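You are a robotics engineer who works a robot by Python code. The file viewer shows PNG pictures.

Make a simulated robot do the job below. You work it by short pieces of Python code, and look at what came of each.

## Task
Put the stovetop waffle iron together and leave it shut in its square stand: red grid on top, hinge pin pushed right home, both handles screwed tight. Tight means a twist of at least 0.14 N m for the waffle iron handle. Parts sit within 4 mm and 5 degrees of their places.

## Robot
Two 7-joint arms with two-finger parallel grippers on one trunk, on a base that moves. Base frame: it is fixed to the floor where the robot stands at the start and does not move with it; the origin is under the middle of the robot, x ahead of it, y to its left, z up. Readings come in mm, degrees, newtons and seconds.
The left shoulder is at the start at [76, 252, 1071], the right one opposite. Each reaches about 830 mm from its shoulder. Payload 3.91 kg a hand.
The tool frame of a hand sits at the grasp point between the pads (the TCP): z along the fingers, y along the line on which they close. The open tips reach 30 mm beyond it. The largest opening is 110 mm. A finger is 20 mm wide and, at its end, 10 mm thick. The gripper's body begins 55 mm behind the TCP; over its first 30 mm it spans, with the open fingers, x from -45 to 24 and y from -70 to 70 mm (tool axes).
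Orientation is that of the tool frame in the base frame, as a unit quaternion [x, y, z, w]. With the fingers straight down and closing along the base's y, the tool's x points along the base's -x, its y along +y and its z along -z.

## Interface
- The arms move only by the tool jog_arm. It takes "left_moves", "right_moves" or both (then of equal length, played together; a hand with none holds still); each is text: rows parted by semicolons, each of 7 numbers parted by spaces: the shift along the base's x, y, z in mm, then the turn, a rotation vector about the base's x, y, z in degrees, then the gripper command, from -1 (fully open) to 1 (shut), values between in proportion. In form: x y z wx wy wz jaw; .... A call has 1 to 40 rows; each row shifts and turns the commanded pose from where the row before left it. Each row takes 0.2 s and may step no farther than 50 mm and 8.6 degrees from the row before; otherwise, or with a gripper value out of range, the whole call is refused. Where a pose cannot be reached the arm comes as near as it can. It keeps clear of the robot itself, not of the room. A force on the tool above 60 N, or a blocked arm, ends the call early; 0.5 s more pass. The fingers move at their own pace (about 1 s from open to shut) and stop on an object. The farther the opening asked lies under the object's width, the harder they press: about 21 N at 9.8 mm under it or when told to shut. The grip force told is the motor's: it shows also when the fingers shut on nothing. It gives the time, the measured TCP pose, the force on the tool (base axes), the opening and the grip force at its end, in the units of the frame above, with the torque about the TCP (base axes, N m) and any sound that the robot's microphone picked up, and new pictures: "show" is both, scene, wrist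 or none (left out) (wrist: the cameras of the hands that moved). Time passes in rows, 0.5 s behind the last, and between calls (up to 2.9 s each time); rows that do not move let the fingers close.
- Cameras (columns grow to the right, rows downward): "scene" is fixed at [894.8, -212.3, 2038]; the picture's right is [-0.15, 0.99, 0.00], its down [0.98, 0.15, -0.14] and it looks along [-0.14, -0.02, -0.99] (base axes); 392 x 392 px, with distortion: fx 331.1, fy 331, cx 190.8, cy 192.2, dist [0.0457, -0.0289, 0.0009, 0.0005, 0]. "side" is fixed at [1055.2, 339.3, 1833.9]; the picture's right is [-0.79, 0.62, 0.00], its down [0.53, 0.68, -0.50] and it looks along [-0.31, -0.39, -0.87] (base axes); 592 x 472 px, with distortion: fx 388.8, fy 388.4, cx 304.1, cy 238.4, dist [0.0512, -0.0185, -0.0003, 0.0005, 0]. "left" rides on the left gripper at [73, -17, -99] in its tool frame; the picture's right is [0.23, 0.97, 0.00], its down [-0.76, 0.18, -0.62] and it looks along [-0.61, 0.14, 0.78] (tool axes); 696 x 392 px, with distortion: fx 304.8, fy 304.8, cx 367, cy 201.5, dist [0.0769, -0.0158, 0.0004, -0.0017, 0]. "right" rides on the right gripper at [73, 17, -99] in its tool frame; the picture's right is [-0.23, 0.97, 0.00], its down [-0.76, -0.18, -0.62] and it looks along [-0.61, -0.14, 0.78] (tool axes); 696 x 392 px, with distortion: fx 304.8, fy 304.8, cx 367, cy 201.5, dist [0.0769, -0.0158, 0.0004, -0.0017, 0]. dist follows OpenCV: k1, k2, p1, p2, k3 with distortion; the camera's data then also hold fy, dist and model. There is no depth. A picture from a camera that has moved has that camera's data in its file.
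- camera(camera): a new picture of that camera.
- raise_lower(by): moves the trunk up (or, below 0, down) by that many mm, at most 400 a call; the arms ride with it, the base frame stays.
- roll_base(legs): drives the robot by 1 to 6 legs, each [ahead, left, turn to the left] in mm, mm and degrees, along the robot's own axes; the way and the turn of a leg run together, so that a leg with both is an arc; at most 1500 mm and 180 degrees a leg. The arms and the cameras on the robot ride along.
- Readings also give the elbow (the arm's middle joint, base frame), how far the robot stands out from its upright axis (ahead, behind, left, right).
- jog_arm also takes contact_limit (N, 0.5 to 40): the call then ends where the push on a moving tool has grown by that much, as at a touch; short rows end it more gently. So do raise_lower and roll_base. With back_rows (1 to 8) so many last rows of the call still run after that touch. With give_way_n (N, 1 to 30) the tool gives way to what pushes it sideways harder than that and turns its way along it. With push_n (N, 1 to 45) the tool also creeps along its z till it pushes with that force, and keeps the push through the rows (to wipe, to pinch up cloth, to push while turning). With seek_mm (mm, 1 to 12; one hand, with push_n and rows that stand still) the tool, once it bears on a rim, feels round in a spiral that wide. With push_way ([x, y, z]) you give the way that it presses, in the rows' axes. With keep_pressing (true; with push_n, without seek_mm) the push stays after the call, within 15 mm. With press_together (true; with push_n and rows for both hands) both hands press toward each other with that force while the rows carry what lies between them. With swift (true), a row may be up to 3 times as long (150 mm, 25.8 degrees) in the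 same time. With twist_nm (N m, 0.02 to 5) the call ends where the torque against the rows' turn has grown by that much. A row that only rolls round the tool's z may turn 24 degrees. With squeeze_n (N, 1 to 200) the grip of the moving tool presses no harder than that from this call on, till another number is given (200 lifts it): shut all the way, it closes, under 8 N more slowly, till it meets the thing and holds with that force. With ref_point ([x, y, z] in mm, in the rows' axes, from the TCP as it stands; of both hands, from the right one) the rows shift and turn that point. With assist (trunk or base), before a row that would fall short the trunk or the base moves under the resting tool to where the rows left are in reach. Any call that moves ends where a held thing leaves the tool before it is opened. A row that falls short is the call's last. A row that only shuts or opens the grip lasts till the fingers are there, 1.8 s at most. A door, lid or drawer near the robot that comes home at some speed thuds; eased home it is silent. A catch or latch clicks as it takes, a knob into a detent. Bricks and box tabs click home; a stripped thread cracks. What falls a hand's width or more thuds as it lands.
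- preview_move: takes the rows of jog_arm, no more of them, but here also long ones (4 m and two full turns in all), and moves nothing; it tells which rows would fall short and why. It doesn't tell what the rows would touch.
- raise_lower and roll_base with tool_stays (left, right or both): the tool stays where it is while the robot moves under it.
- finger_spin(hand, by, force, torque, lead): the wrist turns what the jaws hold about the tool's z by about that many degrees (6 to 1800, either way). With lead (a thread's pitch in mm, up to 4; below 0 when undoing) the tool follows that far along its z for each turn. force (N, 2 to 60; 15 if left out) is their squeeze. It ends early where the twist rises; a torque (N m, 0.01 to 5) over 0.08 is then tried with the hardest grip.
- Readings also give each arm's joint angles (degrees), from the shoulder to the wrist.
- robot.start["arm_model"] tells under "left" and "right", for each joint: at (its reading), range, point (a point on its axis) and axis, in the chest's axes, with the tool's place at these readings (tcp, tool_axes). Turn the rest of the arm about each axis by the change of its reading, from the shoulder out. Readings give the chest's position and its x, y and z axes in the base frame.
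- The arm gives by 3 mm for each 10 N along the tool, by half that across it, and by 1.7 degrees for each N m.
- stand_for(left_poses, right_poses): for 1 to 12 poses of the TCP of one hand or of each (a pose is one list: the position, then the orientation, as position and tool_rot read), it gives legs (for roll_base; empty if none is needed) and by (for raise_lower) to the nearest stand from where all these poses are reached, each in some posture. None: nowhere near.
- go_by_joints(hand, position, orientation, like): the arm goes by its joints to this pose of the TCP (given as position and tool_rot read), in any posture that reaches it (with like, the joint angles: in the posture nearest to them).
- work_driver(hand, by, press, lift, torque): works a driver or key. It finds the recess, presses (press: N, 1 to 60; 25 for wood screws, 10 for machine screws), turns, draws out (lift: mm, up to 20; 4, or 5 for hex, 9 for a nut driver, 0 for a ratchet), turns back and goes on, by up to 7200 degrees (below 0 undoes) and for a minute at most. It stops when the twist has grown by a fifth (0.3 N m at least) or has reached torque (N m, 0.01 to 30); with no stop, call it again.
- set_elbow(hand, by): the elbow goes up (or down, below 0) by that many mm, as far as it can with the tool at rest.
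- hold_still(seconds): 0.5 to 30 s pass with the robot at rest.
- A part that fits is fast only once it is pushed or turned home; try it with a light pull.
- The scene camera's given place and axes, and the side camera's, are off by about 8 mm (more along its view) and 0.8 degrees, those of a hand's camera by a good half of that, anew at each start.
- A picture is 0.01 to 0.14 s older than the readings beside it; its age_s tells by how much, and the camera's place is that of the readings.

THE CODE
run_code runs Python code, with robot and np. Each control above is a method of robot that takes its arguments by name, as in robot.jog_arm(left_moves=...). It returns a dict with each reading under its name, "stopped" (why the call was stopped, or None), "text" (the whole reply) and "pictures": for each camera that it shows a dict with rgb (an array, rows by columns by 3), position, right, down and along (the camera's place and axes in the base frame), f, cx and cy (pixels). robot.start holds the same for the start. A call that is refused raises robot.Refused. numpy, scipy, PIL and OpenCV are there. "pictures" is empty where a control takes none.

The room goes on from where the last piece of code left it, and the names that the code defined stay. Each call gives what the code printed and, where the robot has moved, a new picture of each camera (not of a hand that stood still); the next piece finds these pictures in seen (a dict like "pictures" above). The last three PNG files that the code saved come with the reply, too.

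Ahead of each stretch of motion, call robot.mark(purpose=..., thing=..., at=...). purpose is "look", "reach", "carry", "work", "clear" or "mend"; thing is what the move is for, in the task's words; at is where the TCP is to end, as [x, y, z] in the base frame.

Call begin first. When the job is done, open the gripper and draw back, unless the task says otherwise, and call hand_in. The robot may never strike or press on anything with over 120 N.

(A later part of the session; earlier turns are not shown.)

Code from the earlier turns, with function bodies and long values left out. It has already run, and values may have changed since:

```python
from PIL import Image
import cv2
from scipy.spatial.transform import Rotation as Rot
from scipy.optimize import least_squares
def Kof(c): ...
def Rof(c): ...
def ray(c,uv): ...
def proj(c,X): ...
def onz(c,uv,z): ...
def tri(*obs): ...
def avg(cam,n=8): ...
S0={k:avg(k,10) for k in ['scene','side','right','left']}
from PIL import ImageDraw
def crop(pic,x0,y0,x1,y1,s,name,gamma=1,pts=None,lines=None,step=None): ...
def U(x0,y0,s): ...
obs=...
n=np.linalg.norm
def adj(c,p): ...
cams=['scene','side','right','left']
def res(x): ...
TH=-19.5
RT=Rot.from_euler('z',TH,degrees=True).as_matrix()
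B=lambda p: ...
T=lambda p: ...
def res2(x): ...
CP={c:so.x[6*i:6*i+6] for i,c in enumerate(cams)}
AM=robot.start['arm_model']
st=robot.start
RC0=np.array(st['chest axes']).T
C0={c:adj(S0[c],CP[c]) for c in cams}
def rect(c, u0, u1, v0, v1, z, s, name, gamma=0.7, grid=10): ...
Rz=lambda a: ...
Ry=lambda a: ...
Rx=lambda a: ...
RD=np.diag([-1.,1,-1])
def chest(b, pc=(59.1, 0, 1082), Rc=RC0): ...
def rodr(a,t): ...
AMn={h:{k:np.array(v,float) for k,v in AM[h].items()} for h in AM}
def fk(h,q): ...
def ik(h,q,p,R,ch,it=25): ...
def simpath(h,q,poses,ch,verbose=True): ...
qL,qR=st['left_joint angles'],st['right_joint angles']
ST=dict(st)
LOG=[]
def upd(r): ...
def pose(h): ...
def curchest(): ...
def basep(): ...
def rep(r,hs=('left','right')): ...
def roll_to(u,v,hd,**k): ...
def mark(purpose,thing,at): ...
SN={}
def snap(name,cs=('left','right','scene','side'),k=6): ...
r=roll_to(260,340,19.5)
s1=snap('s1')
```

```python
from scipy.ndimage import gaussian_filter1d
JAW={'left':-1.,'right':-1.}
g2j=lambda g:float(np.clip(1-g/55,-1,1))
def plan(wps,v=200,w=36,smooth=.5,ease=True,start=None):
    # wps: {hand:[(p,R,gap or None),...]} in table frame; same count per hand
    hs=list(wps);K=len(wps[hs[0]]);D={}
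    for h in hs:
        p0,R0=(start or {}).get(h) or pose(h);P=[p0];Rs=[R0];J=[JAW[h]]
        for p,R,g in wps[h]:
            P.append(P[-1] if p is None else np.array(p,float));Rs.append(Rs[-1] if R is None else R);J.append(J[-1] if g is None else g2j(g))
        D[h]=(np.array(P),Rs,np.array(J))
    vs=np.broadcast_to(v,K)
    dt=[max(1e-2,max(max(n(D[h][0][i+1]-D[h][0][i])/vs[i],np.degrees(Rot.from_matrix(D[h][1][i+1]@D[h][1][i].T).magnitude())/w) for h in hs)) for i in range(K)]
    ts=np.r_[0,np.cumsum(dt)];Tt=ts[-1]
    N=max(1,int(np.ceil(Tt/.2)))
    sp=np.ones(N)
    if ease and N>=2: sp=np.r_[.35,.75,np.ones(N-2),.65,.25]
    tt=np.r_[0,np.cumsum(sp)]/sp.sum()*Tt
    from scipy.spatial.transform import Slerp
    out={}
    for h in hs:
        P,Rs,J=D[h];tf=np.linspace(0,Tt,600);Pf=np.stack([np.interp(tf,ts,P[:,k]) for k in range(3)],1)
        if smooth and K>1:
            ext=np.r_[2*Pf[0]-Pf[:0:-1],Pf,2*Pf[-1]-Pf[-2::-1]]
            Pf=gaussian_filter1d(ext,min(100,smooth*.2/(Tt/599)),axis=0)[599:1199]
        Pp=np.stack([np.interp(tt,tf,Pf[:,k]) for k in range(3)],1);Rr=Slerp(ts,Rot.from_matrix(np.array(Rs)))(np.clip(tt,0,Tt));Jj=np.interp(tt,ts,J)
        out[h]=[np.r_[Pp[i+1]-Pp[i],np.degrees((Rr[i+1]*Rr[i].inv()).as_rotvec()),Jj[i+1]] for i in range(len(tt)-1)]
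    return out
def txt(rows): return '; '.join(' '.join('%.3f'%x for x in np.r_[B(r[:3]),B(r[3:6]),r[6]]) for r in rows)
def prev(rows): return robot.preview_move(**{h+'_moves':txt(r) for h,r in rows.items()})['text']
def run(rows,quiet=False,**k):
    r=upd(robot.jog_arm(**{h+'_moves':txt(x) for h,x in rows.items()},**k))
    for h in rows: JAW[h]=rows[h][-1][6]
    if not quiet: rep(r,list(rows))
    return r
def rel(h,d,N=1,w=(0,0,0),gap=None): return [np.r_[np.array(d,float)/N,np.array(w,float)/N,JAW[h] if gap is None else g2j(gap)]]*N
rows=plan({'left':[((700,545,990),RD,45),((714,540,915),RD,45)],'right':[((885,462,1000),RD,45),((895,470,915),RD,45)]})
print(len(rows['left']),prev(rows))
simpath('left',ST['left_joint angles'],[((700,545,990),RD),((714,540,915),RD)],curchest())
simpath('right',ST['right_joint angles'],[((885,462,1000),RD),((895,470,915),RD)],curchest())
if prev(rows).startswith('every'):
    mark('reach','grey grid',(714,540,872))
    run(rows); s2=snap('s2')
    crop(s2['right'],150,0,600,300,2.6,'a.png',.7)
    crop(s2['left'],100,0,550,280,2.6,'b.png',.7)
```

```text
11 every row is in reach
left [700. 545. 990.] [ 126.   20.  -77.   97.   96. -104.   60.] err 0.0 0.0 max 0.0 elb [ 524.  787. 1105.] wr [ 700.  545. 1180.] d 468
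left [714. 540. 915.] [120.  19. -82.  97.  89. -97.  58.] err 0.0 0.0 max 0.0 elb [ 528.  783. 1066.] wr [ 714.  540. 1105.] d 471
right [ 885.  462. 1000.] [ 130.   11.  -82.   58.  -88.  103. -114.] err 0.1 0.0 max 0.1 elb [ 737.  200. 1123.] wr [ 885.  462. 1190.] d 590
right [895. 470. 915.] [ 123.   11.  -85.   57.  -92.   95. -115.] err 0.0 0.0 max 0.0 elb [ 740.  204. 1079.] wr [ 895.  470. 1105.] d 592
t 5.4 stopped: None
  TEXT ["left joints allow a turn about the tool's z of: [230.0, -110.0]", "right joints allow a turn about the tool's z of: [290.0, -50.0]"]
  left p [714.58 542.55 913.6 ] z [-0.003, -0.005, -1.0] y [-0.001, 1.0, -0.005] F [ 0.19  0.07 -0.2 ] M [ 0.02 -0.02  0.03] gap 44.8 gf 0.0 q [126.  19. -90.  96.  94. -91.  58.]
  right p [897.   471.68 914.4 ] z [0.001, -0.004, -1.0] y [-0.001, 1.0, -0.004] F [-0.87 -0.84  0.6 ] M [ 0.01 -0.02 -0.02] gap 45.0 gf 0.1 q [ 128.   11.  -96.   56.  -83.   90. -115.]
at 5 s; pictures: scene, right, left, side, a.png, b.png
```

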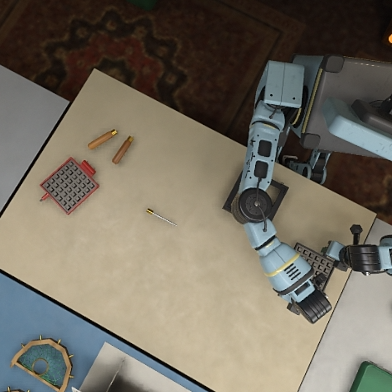

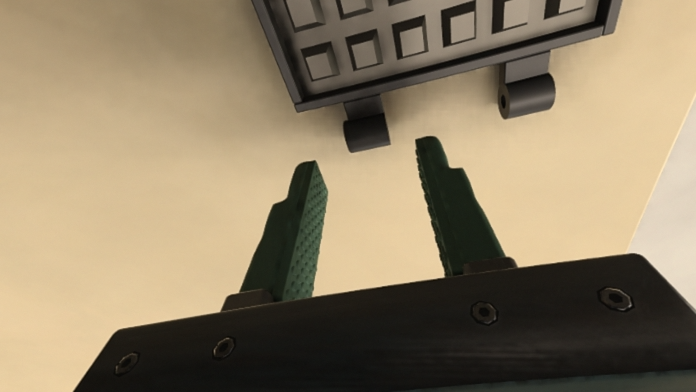

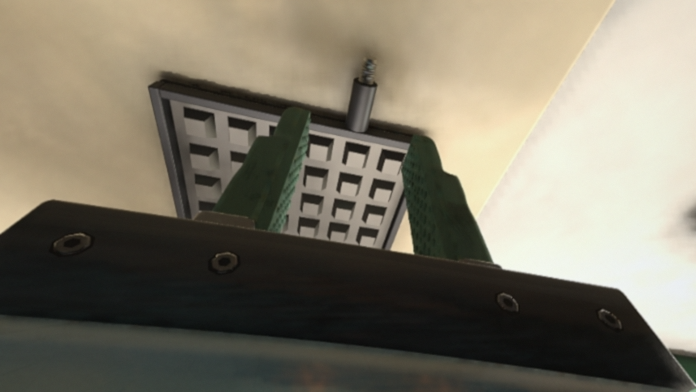

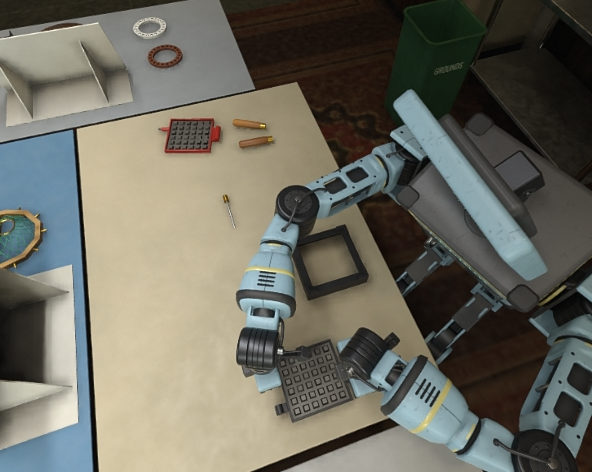

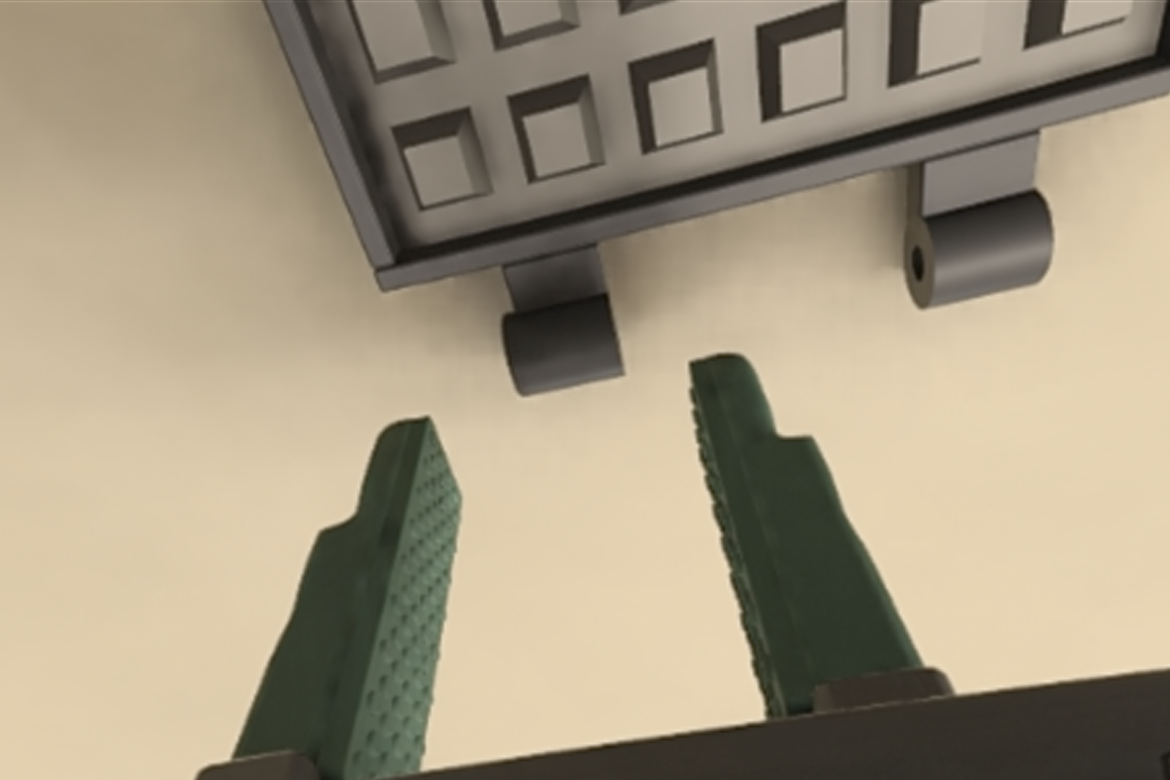

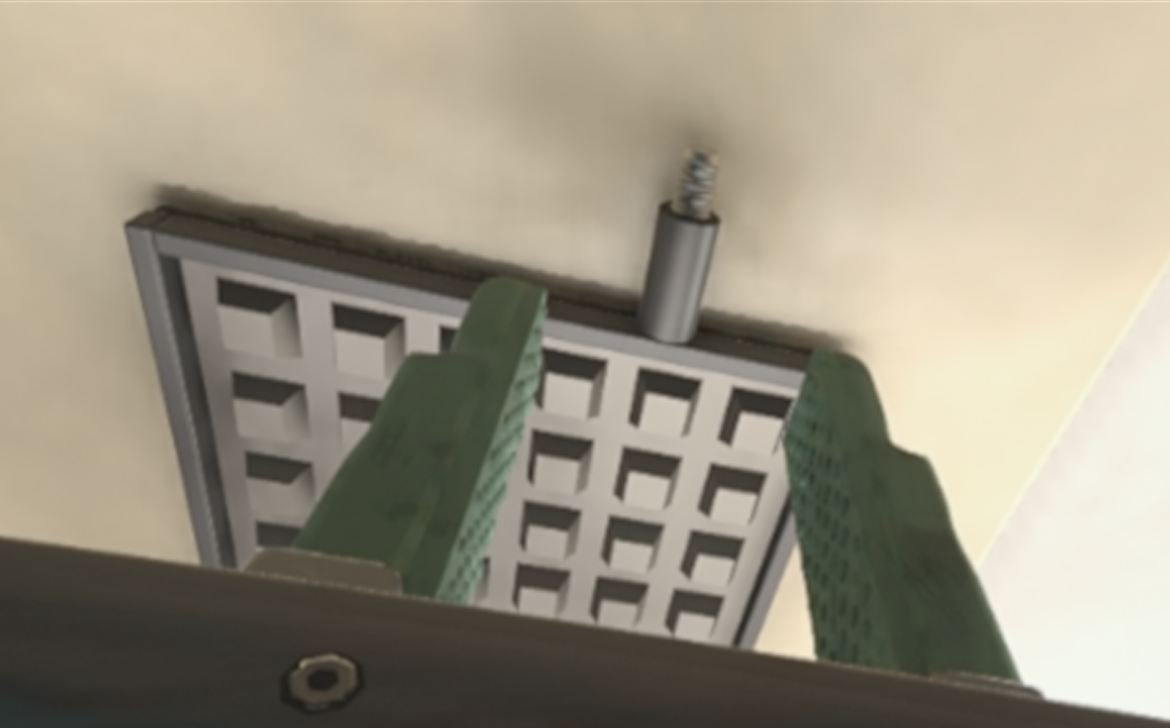

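```python
def toT(c):
    c=dict(c)
    for k in('position','right','down','along'): c[k]=T(c[k])
    return c
for h in('left','right'):
    S0[h]['tool']=(T(st[h+'_position']),RT.T@Rot.from_quat(st[h+'_tool_rot']).as_matrix());S0[h]['gap']=st[h+'_finger_gap']
SN['s0']=S0
for s in('s0','s1','s2'):
    for h in('left','right'):
        c=toT(SN[s][h]);p,R=c['tool'];print(s,h,R.T@(c['position']-p),(R.T@c['along']).round(4).tolist(),(R.T@c['right']).round(4).tolist())
# ---- general adjustment, table frame
PAR={};PRI={}
def par(k,v,s): PAR[k]=np.atleast_1d(np.array(v,float)).copy();PRI[k]=(PAR[k].copy(),np.broadcast_to(np.array(s,float),PAR[k].shape).copy())
for h in('left','right'): par('m_'+h,np.zeros(6),[2.7]*3+[.3]*3)
for h in('scene','side'): par('m_'+h,np.zeros(6),[6]*3+[.5]*3)
par('zt',840,10);par('fin',[10,.5,30],[1,.7,.7]);par('G',[75,15],[.7,2]);par('S',[85,47,77,42],[2,4,2,4])
par('grey0',[802,510,0],[20,20,3]);par('stand',[660,232,0],[20,20,3]);par('red0',[935,-376,163],[20,20,3])
def RV(v): 
    t=n(v); return np.eye(3) if t<1e-12 else rodr(np.array(v)/t,np.radians(t))
def cam(s,h,P=None):
    P=P or PAR;c=toT(SN[s][h]);m=P['m_'+h]
    if h in('left','right'):
        p,R=c['tool'];e=P.get('e_%s_%s'%(s,h),np.zeros(6));Q=RV(e[3:]);dR=Q@RV(R@m[3:]);c['position']=p+e[:3]+Q@(c['position']-p+R@m[:3]);c['tool']=(p+e[:3],Q@R)
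    else: dR=RV(m[3:]);c['position']=c['position']+m[:3]
    for k in('right','down','along'): c[k]=dR@c[k]
    return c
def proj(c,X):
    q=(np.atleast_2d(X)-c['position'])@Rof(c).T; x=q[:,0]/q[:,2];y=q[:,1]/q[:,2];k1,k2,p1,p2,_=c['dist'];r2=x*x+y*y;f=1+k1*r2+k2*r2*r2
    return np.stack([(x*f+2*p1*x*y+p2*(r2+2*x*x))*c['f']+c['cx'],(y*f+p1*(r2+2*y*y)+2*p2*x*y)*c['fy']+c['cy']],1)
OBS=[]
def ob(s,h,f,uv,sg=.4):
    k='e_%s_%s'%(s,h)
    if h in('left','right') and k not in PAR: par(k,np.zeros(6),[.6]*3+[.12]*3)
    OBS.append((s,h,f,np.array(uv,float),sg))
def flat(k): return lambda P,x:Rz(P[k][2])@np.array(x,float)+[P[k][0],P[k][1],P['zt'][0]]
def gc(fr,sx,sy,top=1): return lambda P,c:fr(P,(sx*P['G'][0],sy*P['G'][0],top*P['G'][1]))
def stc(sx,sy,top=1,inner=0,k='stand'): return lambda P,c:flat(k)(P,(sx*P['S'][2*inner],sy*P['S'][2*inner],top*P['S'][1]))
def fc(sx,sy): return lambda P,c:c['tool'][0]+c['tool'][1]@np.array([sx*P['fin'][0],sy*(c['gap']/2+P['fin'][1]),P['fin'][2]])
def solve(keys=None,show=True,sel=None):
    keys=keys or list(PAR);sz=np.cumsum([0]+[len(PAR[k]) for k in keys]);O=[o for o in OBS if sel is None or o[0] in sel]
    def un(x):
        P=dict(PAR)
        for i,k in enumerate(keys):P[k]=x[sz[i]:sz[i+1]]
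        return P
    def f(x):
        P=un(x);cs={};r=[]
        for s,h,fn,uv,sg in O:
            if (s,h) not in cs: cs[s,h]=cam(s,h,P)
            c=cs[s,h];r.append((proj(c,fn(P,c))[0]-uv)/sg)
        return np.concatenate(r+[(P[k]-PRI[k][0])/PRI[k][1] for k in keys])
    so=least_squares(f,np.concatenate([PAR[k] for k in keys]),loss='soft_l1',f_scale=2,x_scale='jac',max_nfev=30)
    PAR.update(un(so.x));sd_=np.sqrt(np.diag(np.linalg.inv(so.jac.T@so.jac)))
    r=so.fun[:2*len(O)].reshape(-1,2);print('rms',np.sqrt((r**2).mean()),'big',[(O[i][0],O[i][1],O[i][3].round(1).tolist(),r[i].round(1).tolist()) for i in range(len(O)) if n(r[i])>3])
    if show:
        for i,k in enumerate(keys):
            if show is True and not k.startswith('e_') or (show is not True and k in show): print(k,PAR[k],'+-',sd_[sz[i]:sz[i+1]])
G0,R0_=flat('grey0'),flat('red0')
mp={'st_nearR_top':stc(-1,-1),'st_farR_top':stc(1,-1),'st_nearL_top':stc(-1,1),'st_farR_bot':stc(1,-1,0),'st_nearL_bot':stc(-1,1,0),'red_hingeR':gc(R0_,1,1),'red_studR':gc(R0_,-1,1),'red_studL':gc(R0_,-1,-1),'red_hingeL':gc(R0_,1,-1),'g_studR':gc(G0,-1,-1),'g_studL':gc(G0,-1,1),'g_hingeL':gc(G0,1,1),'g_hingeR':gc(G0,1,-1)}
for k,f in mp.items():
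    for c,uv in obs[k]: ob('s0',c,f,uv,.5)
uR,uL=U(150,0,2.6),U(100,0,2.6)
for f,xy in [(fc(1,-1),(261,451)),(fc(-1,-1),(305,527)),(fc(1,1),(884,320)),(fc(-1,1),(881,407)),(stc(1,-1),(103,214)),(stc(1,1),(521,264)),(stc(1,-1,1,1),(120,197)),(stc(1,1,1,1),(504,242)),(gc(G0,-1,-1),(777,221)),(gc(G0,-1,1),(1097,252)),(gc(G0,1,-1),(709,486))]: ob('s1','right',f,uR(*xy))
for f,xy in [(fc(1,-1),(335,241)),(fc(-1,-1),(345,342)),(fc(1,1),(990,388)),(fc(-1,1),(944,470)),(gc(G0,-1,-1),(19,166)),(gc(G0,-1,1),(454,380))]: ob('s1','left',f,uL(*xy))
for f,xy in [(fc(1,-1),(429,416)),(fc(-1,-1),(462,497)),(fc(1,1),(690,362)),(gc(G0,1,-1),(384,292))]: ob('s2','right',f,uR(*xy))
ob('s2','right',gc(G0,1,1),(614,32.3),.7)
for f,xy in [(fc(1,-1),(547,291)),(fc(1,1),(814,349)),(fc(-1,1),(783,437)),(gc(G0,-1,-1),(124,225)),(gc(G0,-1,-1,0),(160,206))]: ob('s2','left',f,uL(*xy))
solve()
def rect(c,u0,u1,v0,v1,z,s,name,gamma=.7,grid=10):
    uu,vv=np.meshgrid(np.arange(u1,u0,-1/s),np.arange(v1,v0,-1/s),indexing='ij')
    X=np.stack([uu,vv,np.full_like(uu,z)],-1).reshape(-1,3);m=proj(c,X)
    q=(X-c['position'])@Rof(c).T; m[(q[:,2]<=.5*n(q,axis=1))]=-10
    a=255*(c.get('rgbf',c['rgb']).astype(np.float32)/255)**gamma
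    b=cv2.remap(a,m[:,0].reshape(uu.shape).astype(np.float32),m[:,1].reshape(uu.shape).astype(np.float32),cv2.INTER_CUBIC)
    im=Image.fromarray(np.clip(b,0,255).astype(np.uint8));d=ImageDraw.Draw(im)
    for u in range(int(np.ceil(u0/grid))*grid,int(u1)+1,grid):
        d.text((0,(u1-u)*s-5),str(u),fill=(0,0,255))
        for v in range(int(np.ceil(v0/grid))*grid,int(v1)+1,grid):
            x,y=(v1-v)*s,(u1-u)*s; d.ellipse([x-1,y-1,x+1,y+1],fill=(0,200,255))
    for v in range(int(np.ceil(v0/grid))*grid,int(v1)+1,grid): d.text(((v1-v)*s-8,0),str(v),fill=(0,0,255))
    im.save(name)
crop(s2['right'],280,0,630,170,3.6,'a.png',.6)
crop(s2['left'],330,45,400,145,9,'b.png',.6)
crop(s1['right'],20,130,150,180,9,'c.png',.8)
```

```text
s0 left [ 71.54 -17.36 -98.24] [-0.6065, 0.1402, 0.7827] [0.2274, 0.9739, 0.0017]
s0 right [ 75.3  18.3 -99.2] [-0.606, -0.1424, 0.7827] [-0.2276, 0.9737, 0.0009]
s1 left [ 71.97 -15.65 -98.49] [-0.6082, 0.1409, 0.7812] [0.2282, 0.9735, 0.0022]
s1 right [ 72.44  19.26 -99.  ] [-0.6073, -0.142, 0.7818] [-0.2268, 0.974, 0.0008]
s2 left [ 71.66 -17.38 -99.19] [-0.6076, 0.1416, 0.7815] [0.2269, 0.9739, 0.0]
s2 right [ 73.63  17.6  -98.92] [-0.6083, -0.1392, 0.7815] [-0.2252, 0.9744, -0.0017]
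rms 1.685345044374281 big [('s1', 'right', [250.4, 173.5], [-2.9, -1.8]), ('s1', 'right', [267.3, 202.7], [-3.8, -3.0]), ('s1', 'right', [490.0, 123.1], [-1.4, -3.0]), ('s1', 'right', [488.8, 156.5], [-0.7, 3.1]), ('s1', 'right', [448.8, 85.0], [1.5, 2.7]), ('s1', 'left', [232.7, 131.5], [-3.9, 2.7]), ('s1', 'left', [480.8, 149.2], [-4.9, 0.3]), ('s2', 'right', [315.0, 160.0], [5.8, 2.2]), ('s2', 'right', [327.7, 191.2], [3.4, -0.4]), ('s2', 'right', [415.4, 139.2], [3.7, 1.8]), ('s2', 'left', [310.4, 111.9], [5.3, -1.1]), ('s2', 'left', [413.1, 134.2], [6.0, 0.7]), ('s2', 'left', [401.2, 168.1], [5.7, -1.4])]
m_left [-5.09  5.4   0.96  0.2  -0.39  0.01] +- [0.66 0.56 1.08 0.18 0.21 0.11]
m_right [ 3.58 -2.5   3.8  -0.41 -0.12  0.05] +- [0.67 0.43 1.06 0.13 0.14 0.11]
m_scene [-5.29 -0.93  0.71  0.26  0.44  0.22] +- [5.74 4.54 2.82 0.2  0.28 0.13]
m_side [-3.66  2.46 -1.33  0.03  0.17  0.04] +- [4.49 2.96 3.46 0.18 0.26 0.12]
zt [840.32] +- [1.38]
fin [ 9.09  1.06 29.73] +- [0.1  0.35 0.68]
G [74.87 12.54] +- [0.2  0.47]
S [85.48 44.42 77.43 42.  ] +- [0.29 1.04 0.35 4.  ]
grey0 [800.01 510.63   0.61] +- [0.76 0.56 0.14]
stand [659.27 232.33   0.26] +- [0.78 0.68 0.15]
red0 [ 934.81 -377.2   162.93] +- [1.92 2.12 0.31]
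at 5 s; pictures: a.png, b.png, c.png
```

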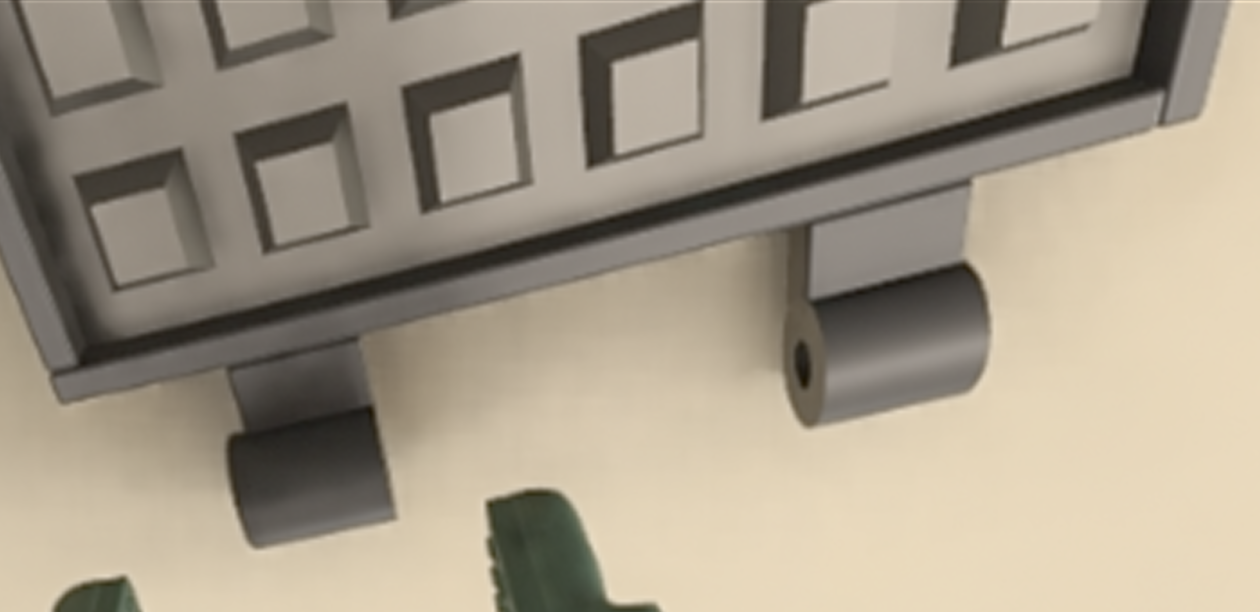

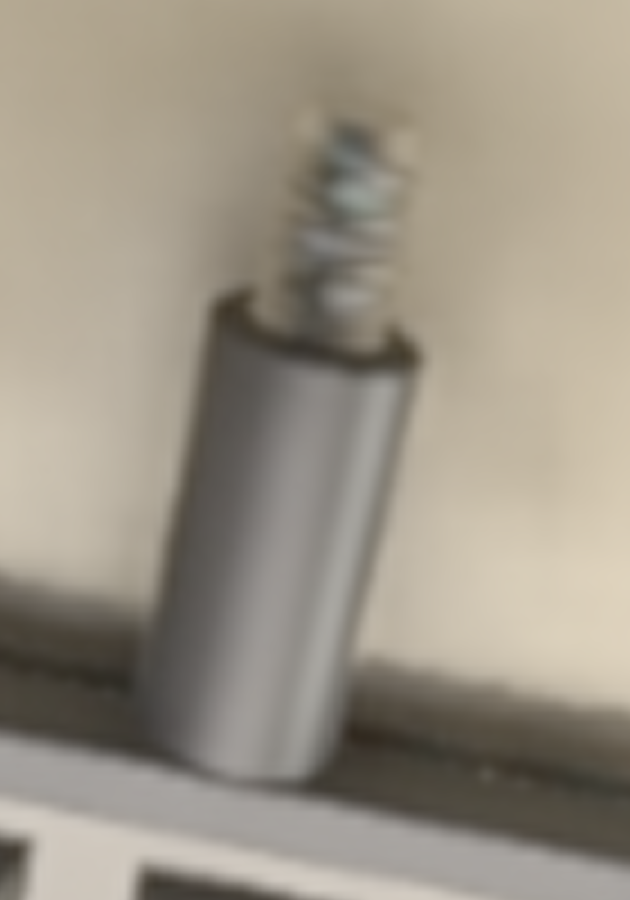

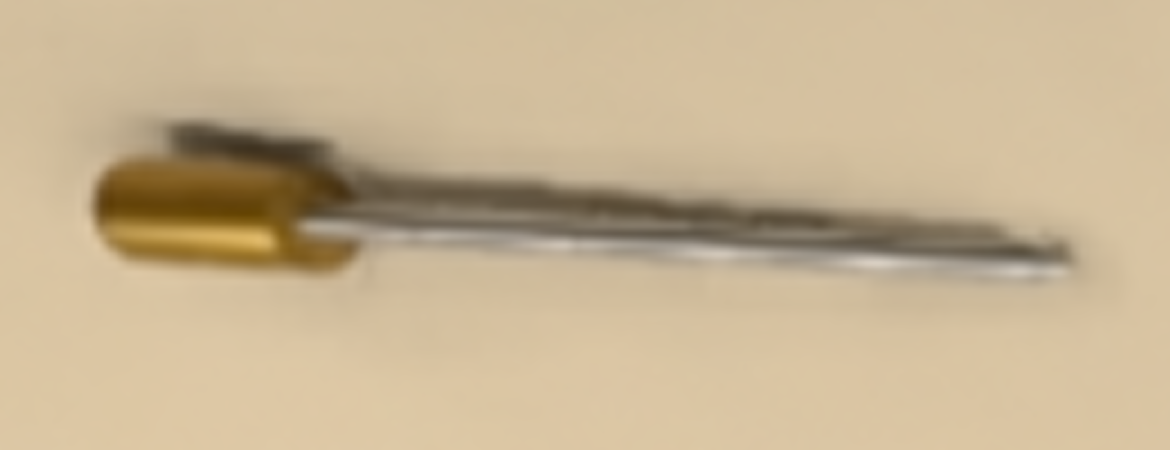

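```python
NOM={}
for h,sg in(('left',1),('right',-1)):
    al=np.array([-.607,.1414*sg,.782]);al/=n(al);ri=np.array([.227*sg,.9739,0]);ri-=al*(ri@al);ri/=n(ri)
    NOM[h]=(np.array([73,-17*sg,-99.]),np.array([ri,np.cross(al,ri),al]))
def toolavg(c,h):
    p,R=c['tool'];ct=toT(c);R2=Rof(ct).T@NOM[h][1];Rm=Rot.from_matrix(np.array([R,R2])).mean().as_matrix()
    return (p+ct['position']-Rm@NOM[h][0])/2,Rm
def cam(s,h,P=None):
    P=P or PAR;c0=SN[s][h];m=P['m_'+h]
    if h in('left','right'):
        if 'ta' not in c0:c0['ta']=toolavg(c0,h)
        c=dict(c0);p,R=c0['ta'];e=P.get('e_%s_%s'%(s,h),np.zeros(6));R=RV(e[3:])@R;p=p+e[:3]
        c['tool']=(p,R);c['position']=p+R@(NOM[h][0]+m[:3]);A=NOM[h][1]@(R@RV(m[3:])).T
        c['right'],c['down'],c['along']=A
    else:
        c=toT(c0);dR=RV(m[3:]);c['position']=c['position']+m[:3]
        for k in('right','down','along'): c[k]=dR@c[k]
    return c
OBS[:]=[o for o in OBS if not(o[0]=='s2' and abs(o[3][0]-614)<.01)]
u5=U(280,0,3.6)
ob('s2','right',gc(G0,1,1),u5(1198,118),.3)
par('K',[95,14,30,50,11],[2,2,1,1,3]) # hinge x,z, inner y, outer y, web top z
ob('s2','right',lambda P,c:G0(P,(P['K'][0],P['K'][2],P['G'][1])),u5(803,364),.3)
par('N',[100,30,7,12],[3,1,2,3]) # neck end x, y, z, stud length
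u6=U(330,45,9)
neck=lambda fr:(lambda P,c:fr(P,(-P['N'][0],P['N'][1],P['N'][2])))
ob('s2','left',neck(G0),u6(318,330),.4)
ob('s1','left',neck(G0),uL(367,267),.5);ob('s1','right',neck(G0),uR(1023,181),.5)
solve()
for h in('left','right'): print(h,cam('s2',h)['tool'][0],cam('s2',h)['ta'][0])
def circ(c0,ax,r,N=24):
    ax=np.array(ax,float)/n(ax);e1=np.cross(ax,[0,0,1.] if abs(ax[2])<.9 else [1.,0,0]);e1/=n(e1);e2=np.cross(ax,e1);t=np.linspace(0,2*np.pi,N+1)
    return np.array(c0)+r*(np.outer(np.cos(t),e1)+np.outer(np.sin(t),e2))
def seg(*ps,N=8): return np.concatenate([np.linspace(a,b,N) for a,b in zip(ps[:-1],ps[1:])])
def gridlines(red=False):
    a,h=PAR['G'];K=PAR['K'];Nn=PAR['N'];L=[seg((a,a,z),(a,-a,z),(-a,-a,z),(-a,a,z),(a,a,z)) for z in(0,h)]
    for y in ([-29.5,29.5] if red else [-K[3],-K[2],K[2],K[3]]): L+=[circ((K[0],y,h),(0,1,0),9),circ((K[0],y,h),(0,1,0),3.5)]
    L+=[circ((x,Nn[1],Nn[2]),(1,0,0),r) for x,r in((-a,6),(-Nn[0],6),(-Nn[0]-Nn[3],4))]
    return L
def ovl(c,fr,L): return [proj(c,np.array([fr(PAR,x) for x in l])) for l in L]
crop(s2['right'],280,0,630,170,3.6,'a.png',.6,lines=ovl(cam('s2','right'),G0,gridlines()))
crop(s2['left'],130,40,450,260,3.8,'b.png',.6,lines=ovl(cam('s2','left'),G0,gridlines()))
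```

```text
rms 0.987285887150225 big [('s1', 'right', [488.8, 156.5], [0.8, 5.5]), ('s1', 'right', [448.8, 85.0], [2.0, 3.4]), ('s1', 'left', [232.7, 131.5], [-1.8, 3.3])]
m_left [-6.65  5.55  2.05  0.02 -0.49 -0.12] +- [0.52 0.44 0.86 0.15 0.2  0.1 ]
m_right [ 3.54 -1.32  3.91 -0.57 -0.17 -0.1 ] +- [0.44 0.37 0.82 0.12 0.14 0.09]
m_scene [-5.27 -0.6  -1.49  0.35  0.44  0.23] +- [5.73 4.55 2.71 0.2  0.28 0.12]
m_side [-3.12  2.57 -1.75  0.11  0.19  0.04] +- [4.45 2.95 3.43 0.18 0.25 0.12]
zt [840.57] +- [1.16]
fin [ 9.11  0.88 29.62] +- [0.08 0.16 0.7 ]
G [74.73 12.36] +- [0.19 0.47]
S [85.27 44.45 77.18 42.  ] +- [0.28 1.03 0.35 4.  ]
grey0 [800.27 512.27   0.61] +- [0.58 0.48 0.13]
stand [659.6  234.12   0.26] +- [0.64 0.62 0.15]
red0 [ 934.9  -373.58  162.97] +- [1.78 1.98 0.3 ]
K [94.22 14.   30.21 50.   11.  ] +- [0.31 2.   0.21 1.   3.  ]
N [100.71  29.76   7.17  12.  ] +- [0.47 0.37 1.01 3.  ]
left [714.63 541.89 913.67] [715.27 542.37 913.71]
right [896.92 471.63 914.51] [896.72 472.05 914.37]
at 5 s; pictures: a.png, b.png
```

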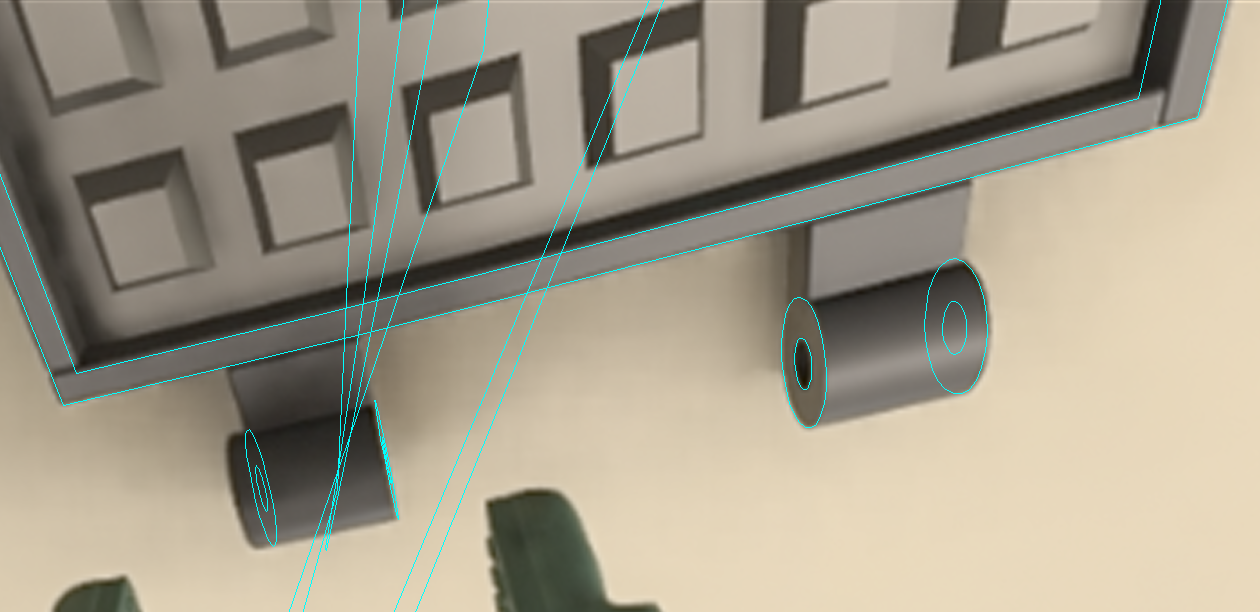

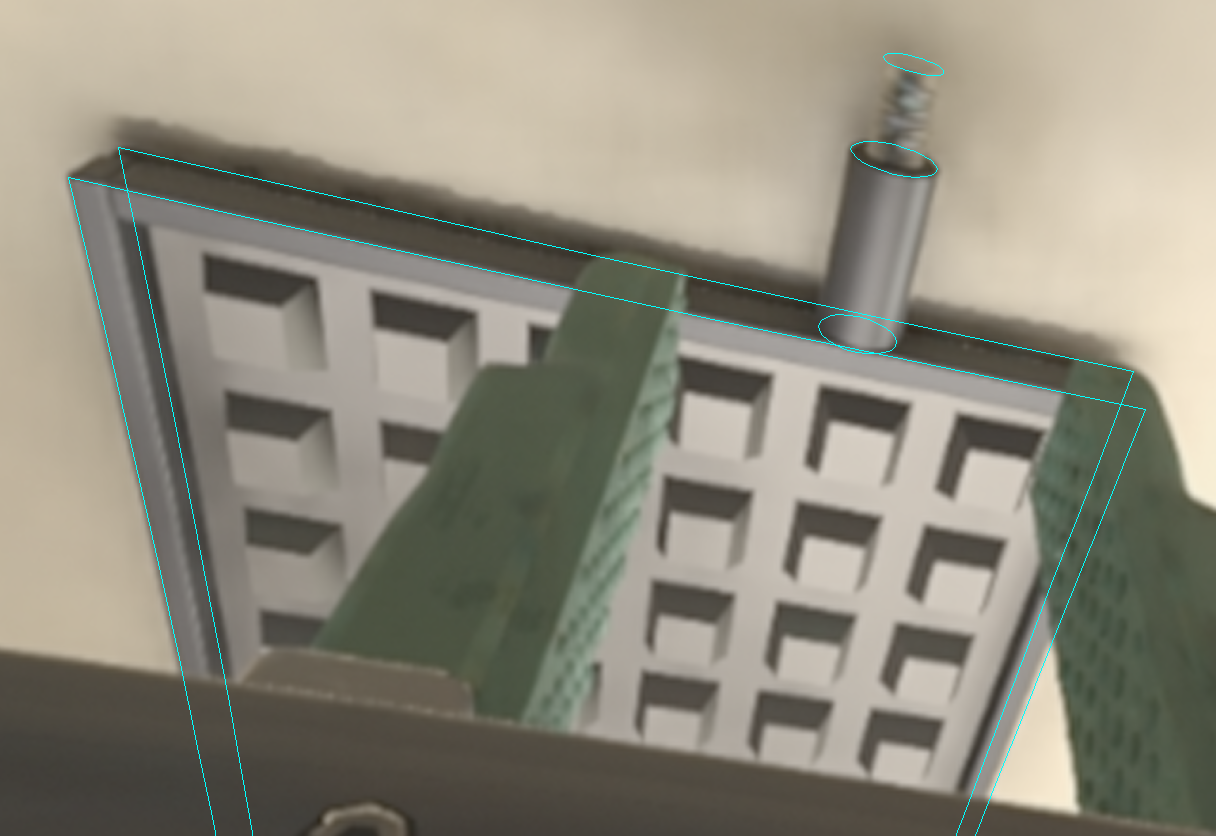

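```python
Rg=Rz(PAR['grey0'][2])@RD
tL=G0(PAR,(-88.5,29.8,32.6));tR=G0(PAR,(95.5,-41.6,35.5));print(tL,tR)
start={h:cam('s2',h)['tool'] for h in('left','right')}
mark('reach','grey grid',tL)
r=run(plan({'left':[(tL,Rg,36)],'right':[(tR,Rg,45)]},v=50,start=start),contact_limit=6)
if not r['stopped']:
    s3=snap('s3',('left','right'))
    r=run({'left':rel('left',(0,0,0),1,gap=0),'right':rel('right',(0,0,0),1,gap=0)})
    s4=snap('s4',('left','right'))
```

```text
[711.46 541.12 873.17] [896.21 471.69 876.07]
t 7.8 stopped: None
  TEXT ["left joints allow a turn about the tool's z of: [230.0, -110.0]", "right joints allow a turn about the tool's z of: [290.0, -50.0]"]
  left p [710.08 541.49 873.4 ] z [0.006, 0.001, -1.0] y [-0.011, 1.0, 0.001] F [-0.64  0.62  0.3 ] M [-0.    0.01  0.03] gap 36.0 gf 0.0 q [122.  20. -92.  98.  90. -88.  60.]
  right p [897.25 471.87 878.1 ] z [-0.001, 0.006, -1.0] y [-0.009, 1.0, 0.006] F [ 0.48 -0.15 -0.4 ] M [-0.01 -0.03 -0.03] gap 45.0 gf 0.1 q [ 124.   11.  -97.   57.  -84.   86. -115.]
t 8.6 stopped: None
  TEXT ["left joints allow a turn about the tool's z of: [230.0, -110.0]", "right joints allow a turn about the tool's z of: [290.0, -50.0]"]
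  left p [710.02 541.36 873.4 ] z [0.004, 0.001, -1.0] y [-0.009, 1.0, 0.001] F [-0.12 -0.26  0.  ] M [ 0.01 -0.02  0.02] gap 12.7 gf 21.0 q [122.  20. -92.  98.  90. -88.  60.]
  right p [897.28 471.78 878.1 ] z [-0.001, 0.004, -1.0] y [-0.009, 1.0, 0.004] F [ 0.98 -0.08 -0.3 ] M [-0.04 -0.03 -0.01] gap 22.7 gf 21.3 q [ 124.   11.  -97.   57.  -84.   86. -115.]
at 9 s; pictures: scene, right, left, side
```

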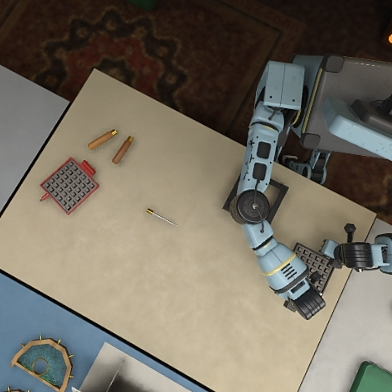

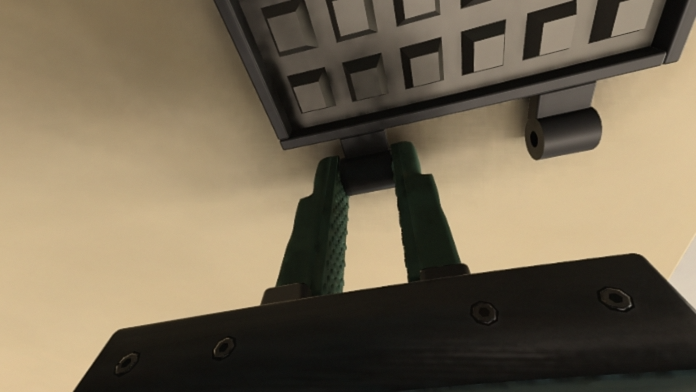

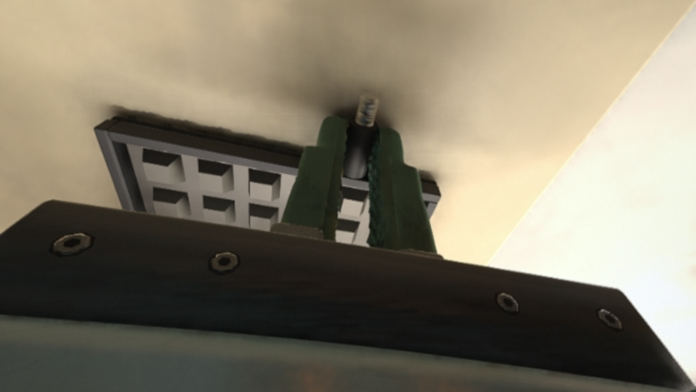

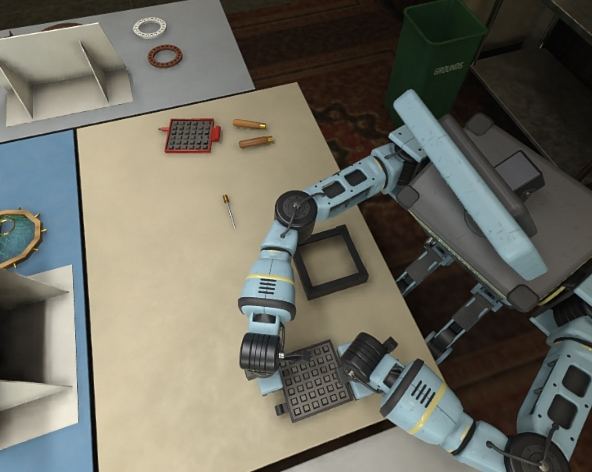

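```python
def both(ds,**k):
    return plan({h:[(pose(h)[0]+np.array(d,float),None,None) for d in ds] for h in('left','right')},**k)
rows=both([(0,0,35),(-50,-25,72),(-140.7,-70,72)],v=[70,110,130])
rows={h:rows[h]+rel(h,(0,0,0),2) for h in rows}
print(prev(rows))
mark('carry','grey grid',(570,263,913))
r=run(rows);print(r['text'])
s5=snap('s5',('left','right'))
```

```text
every row is in reach
t 11.4 stopped: None
  TEXT ["left joints allow a turn about the tool's z of: [260.0, -100.0]", "right joints allow a turn about the tool's z of: [280.0, -80.0]"]
  left p [571.69 472.43 945.5 ] z [0.002, 0.0, -1.0] y [-0.009, 1.0, 0.0] F [-3.78  0.78 -2.4 ] M [-0.    0.07 -0.05] gap 12.7 gf 21.5 q [131.  18. -86. 124. 101. -91.  88.]
  right p [756.07 401.72 946.  ] z [0.0, 0.0, -1.0] y [-0.005, 1.0, 0.0] F [ 4.21 -0.21 -3.2 ] M [-0.03 -0.18 -0.18] gap 22.7 gf 20.5 q [135.  30. -95. 104. -79.  89. -87.]
clock: 11.4
left_position: [696.6, 254.5, 945.5]
left_tool_rot: [0.165, 0.986, 0.0, 0.001]
left_ft_force: [-3.3, 2.0, -2.4]
left_mean force: [-3.42, 1.73, -2.1]
left_torque: [0.02, 0.07, -0.05]
left_finger_gap: 12.7
left_grasp_force: 21.5
left_joint angles: [130.8, 17.8, -85.5, 124.3, 101.1, -91.2, 88.1]
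left_elbow: [758.0, 556.8, 1125.1]
right_position: [846.8, 126.3, 946.0]
right_tool_rot: [0.167, 0.986, 0.0, 0.0]
right_ft_force: [3.9, -1.6, -3.2]
right_mean force: [3.31, -1.52, -2.82]
right_torque: [-0.09, -0.16, -0.18]
right_finger_gap: 22.7
right_grasp_force: 20.5
right_joint angles: [134.7, 29.8, -94.8, 103.9, -78.7, 89.0, -87.3]
right_elbow: [733.1, -160.0, 1138.8]
left joints allow a turn about the tool's z of: [260.0, -100.0]
right joints allow a turn about the tool's z of: [280.0, -80.0]
trunk travel left (down, up): [-334.0, 180.0]
robot x, y, heading: [360.0, 233.6, -0.2]
stands out: [535.0, 310.0, 388.0, 454.0]
chest position: [419.4, 232.3, 1081.3]
chest axes: [[0.8505, -0.0019, -0.526], [0.0022, 1.0, 0.0], [0.526, -0.0012, 0.8505]]
at 11 s; pictures: scene, right, left, side
```

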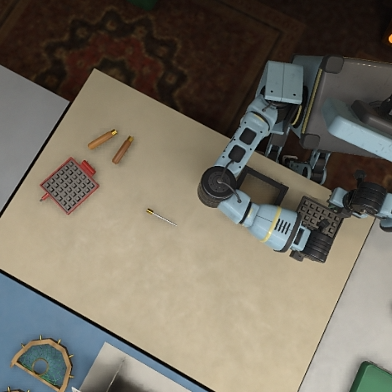

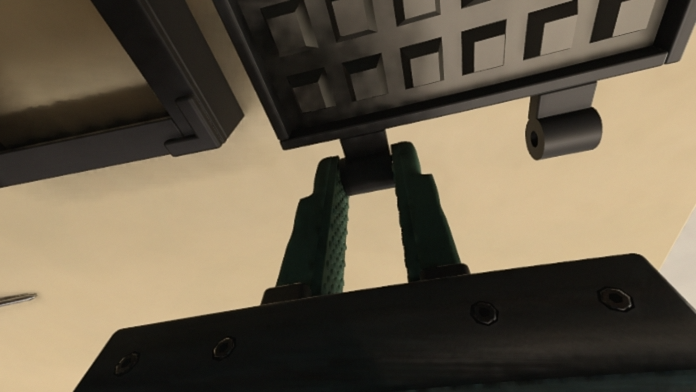

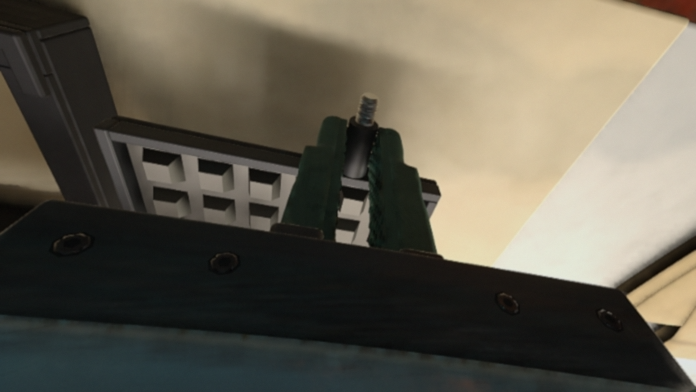

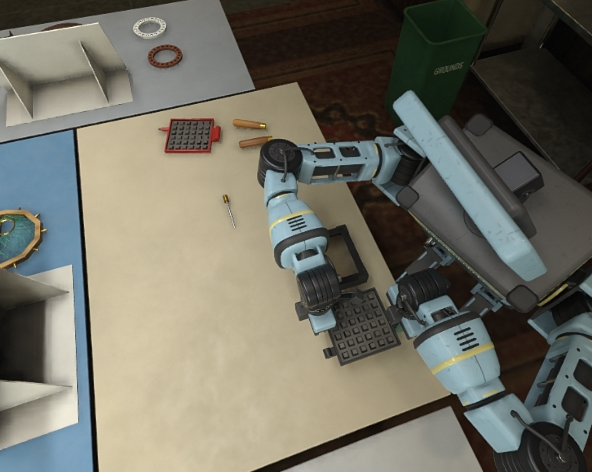

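```python
b=basep();r=roll_to(b[0]-1,b[1]-208.5,b[2]);rep(r);print(basep())
s6=snap('s6')
crop(s6['right'],180,0,696,220,2.6,'a.png',.5)
crop(s6['left'],60,60,480,260,3,'b.png',.5)
crop(s5['right'],0,20,320,200,4,'c.png',.5)
```

```text
t 14.1 stopped: None
  left p [569.01 261.01 946.  ] z [0.002, 0.002, -1.0] y [-0.005, 1.0, 0.002] F [-4.37  0.36 -1.5 ] M [ 0.03  0.07 -0.06] gap 12.7 gf 20.3 q [131.  18. -85. 124. 101. -91.  88.]
  right p [755.71 189.43 947.5 ] z [-0.002, -0.0, -1.0] y [-0.003, 1.0, -0.0] F [ 3.58 -0.22 -3.5 ] M [-0.06 -0.12 -0.2 ] gap 22.7 gf 20.7 q [135.  30. -95. 104. -79.  89. -87.]
[259.11 126.87  19.6 ]
at 14 s; pictures: scene, right, left, side, a.png, b.png, c.png
```

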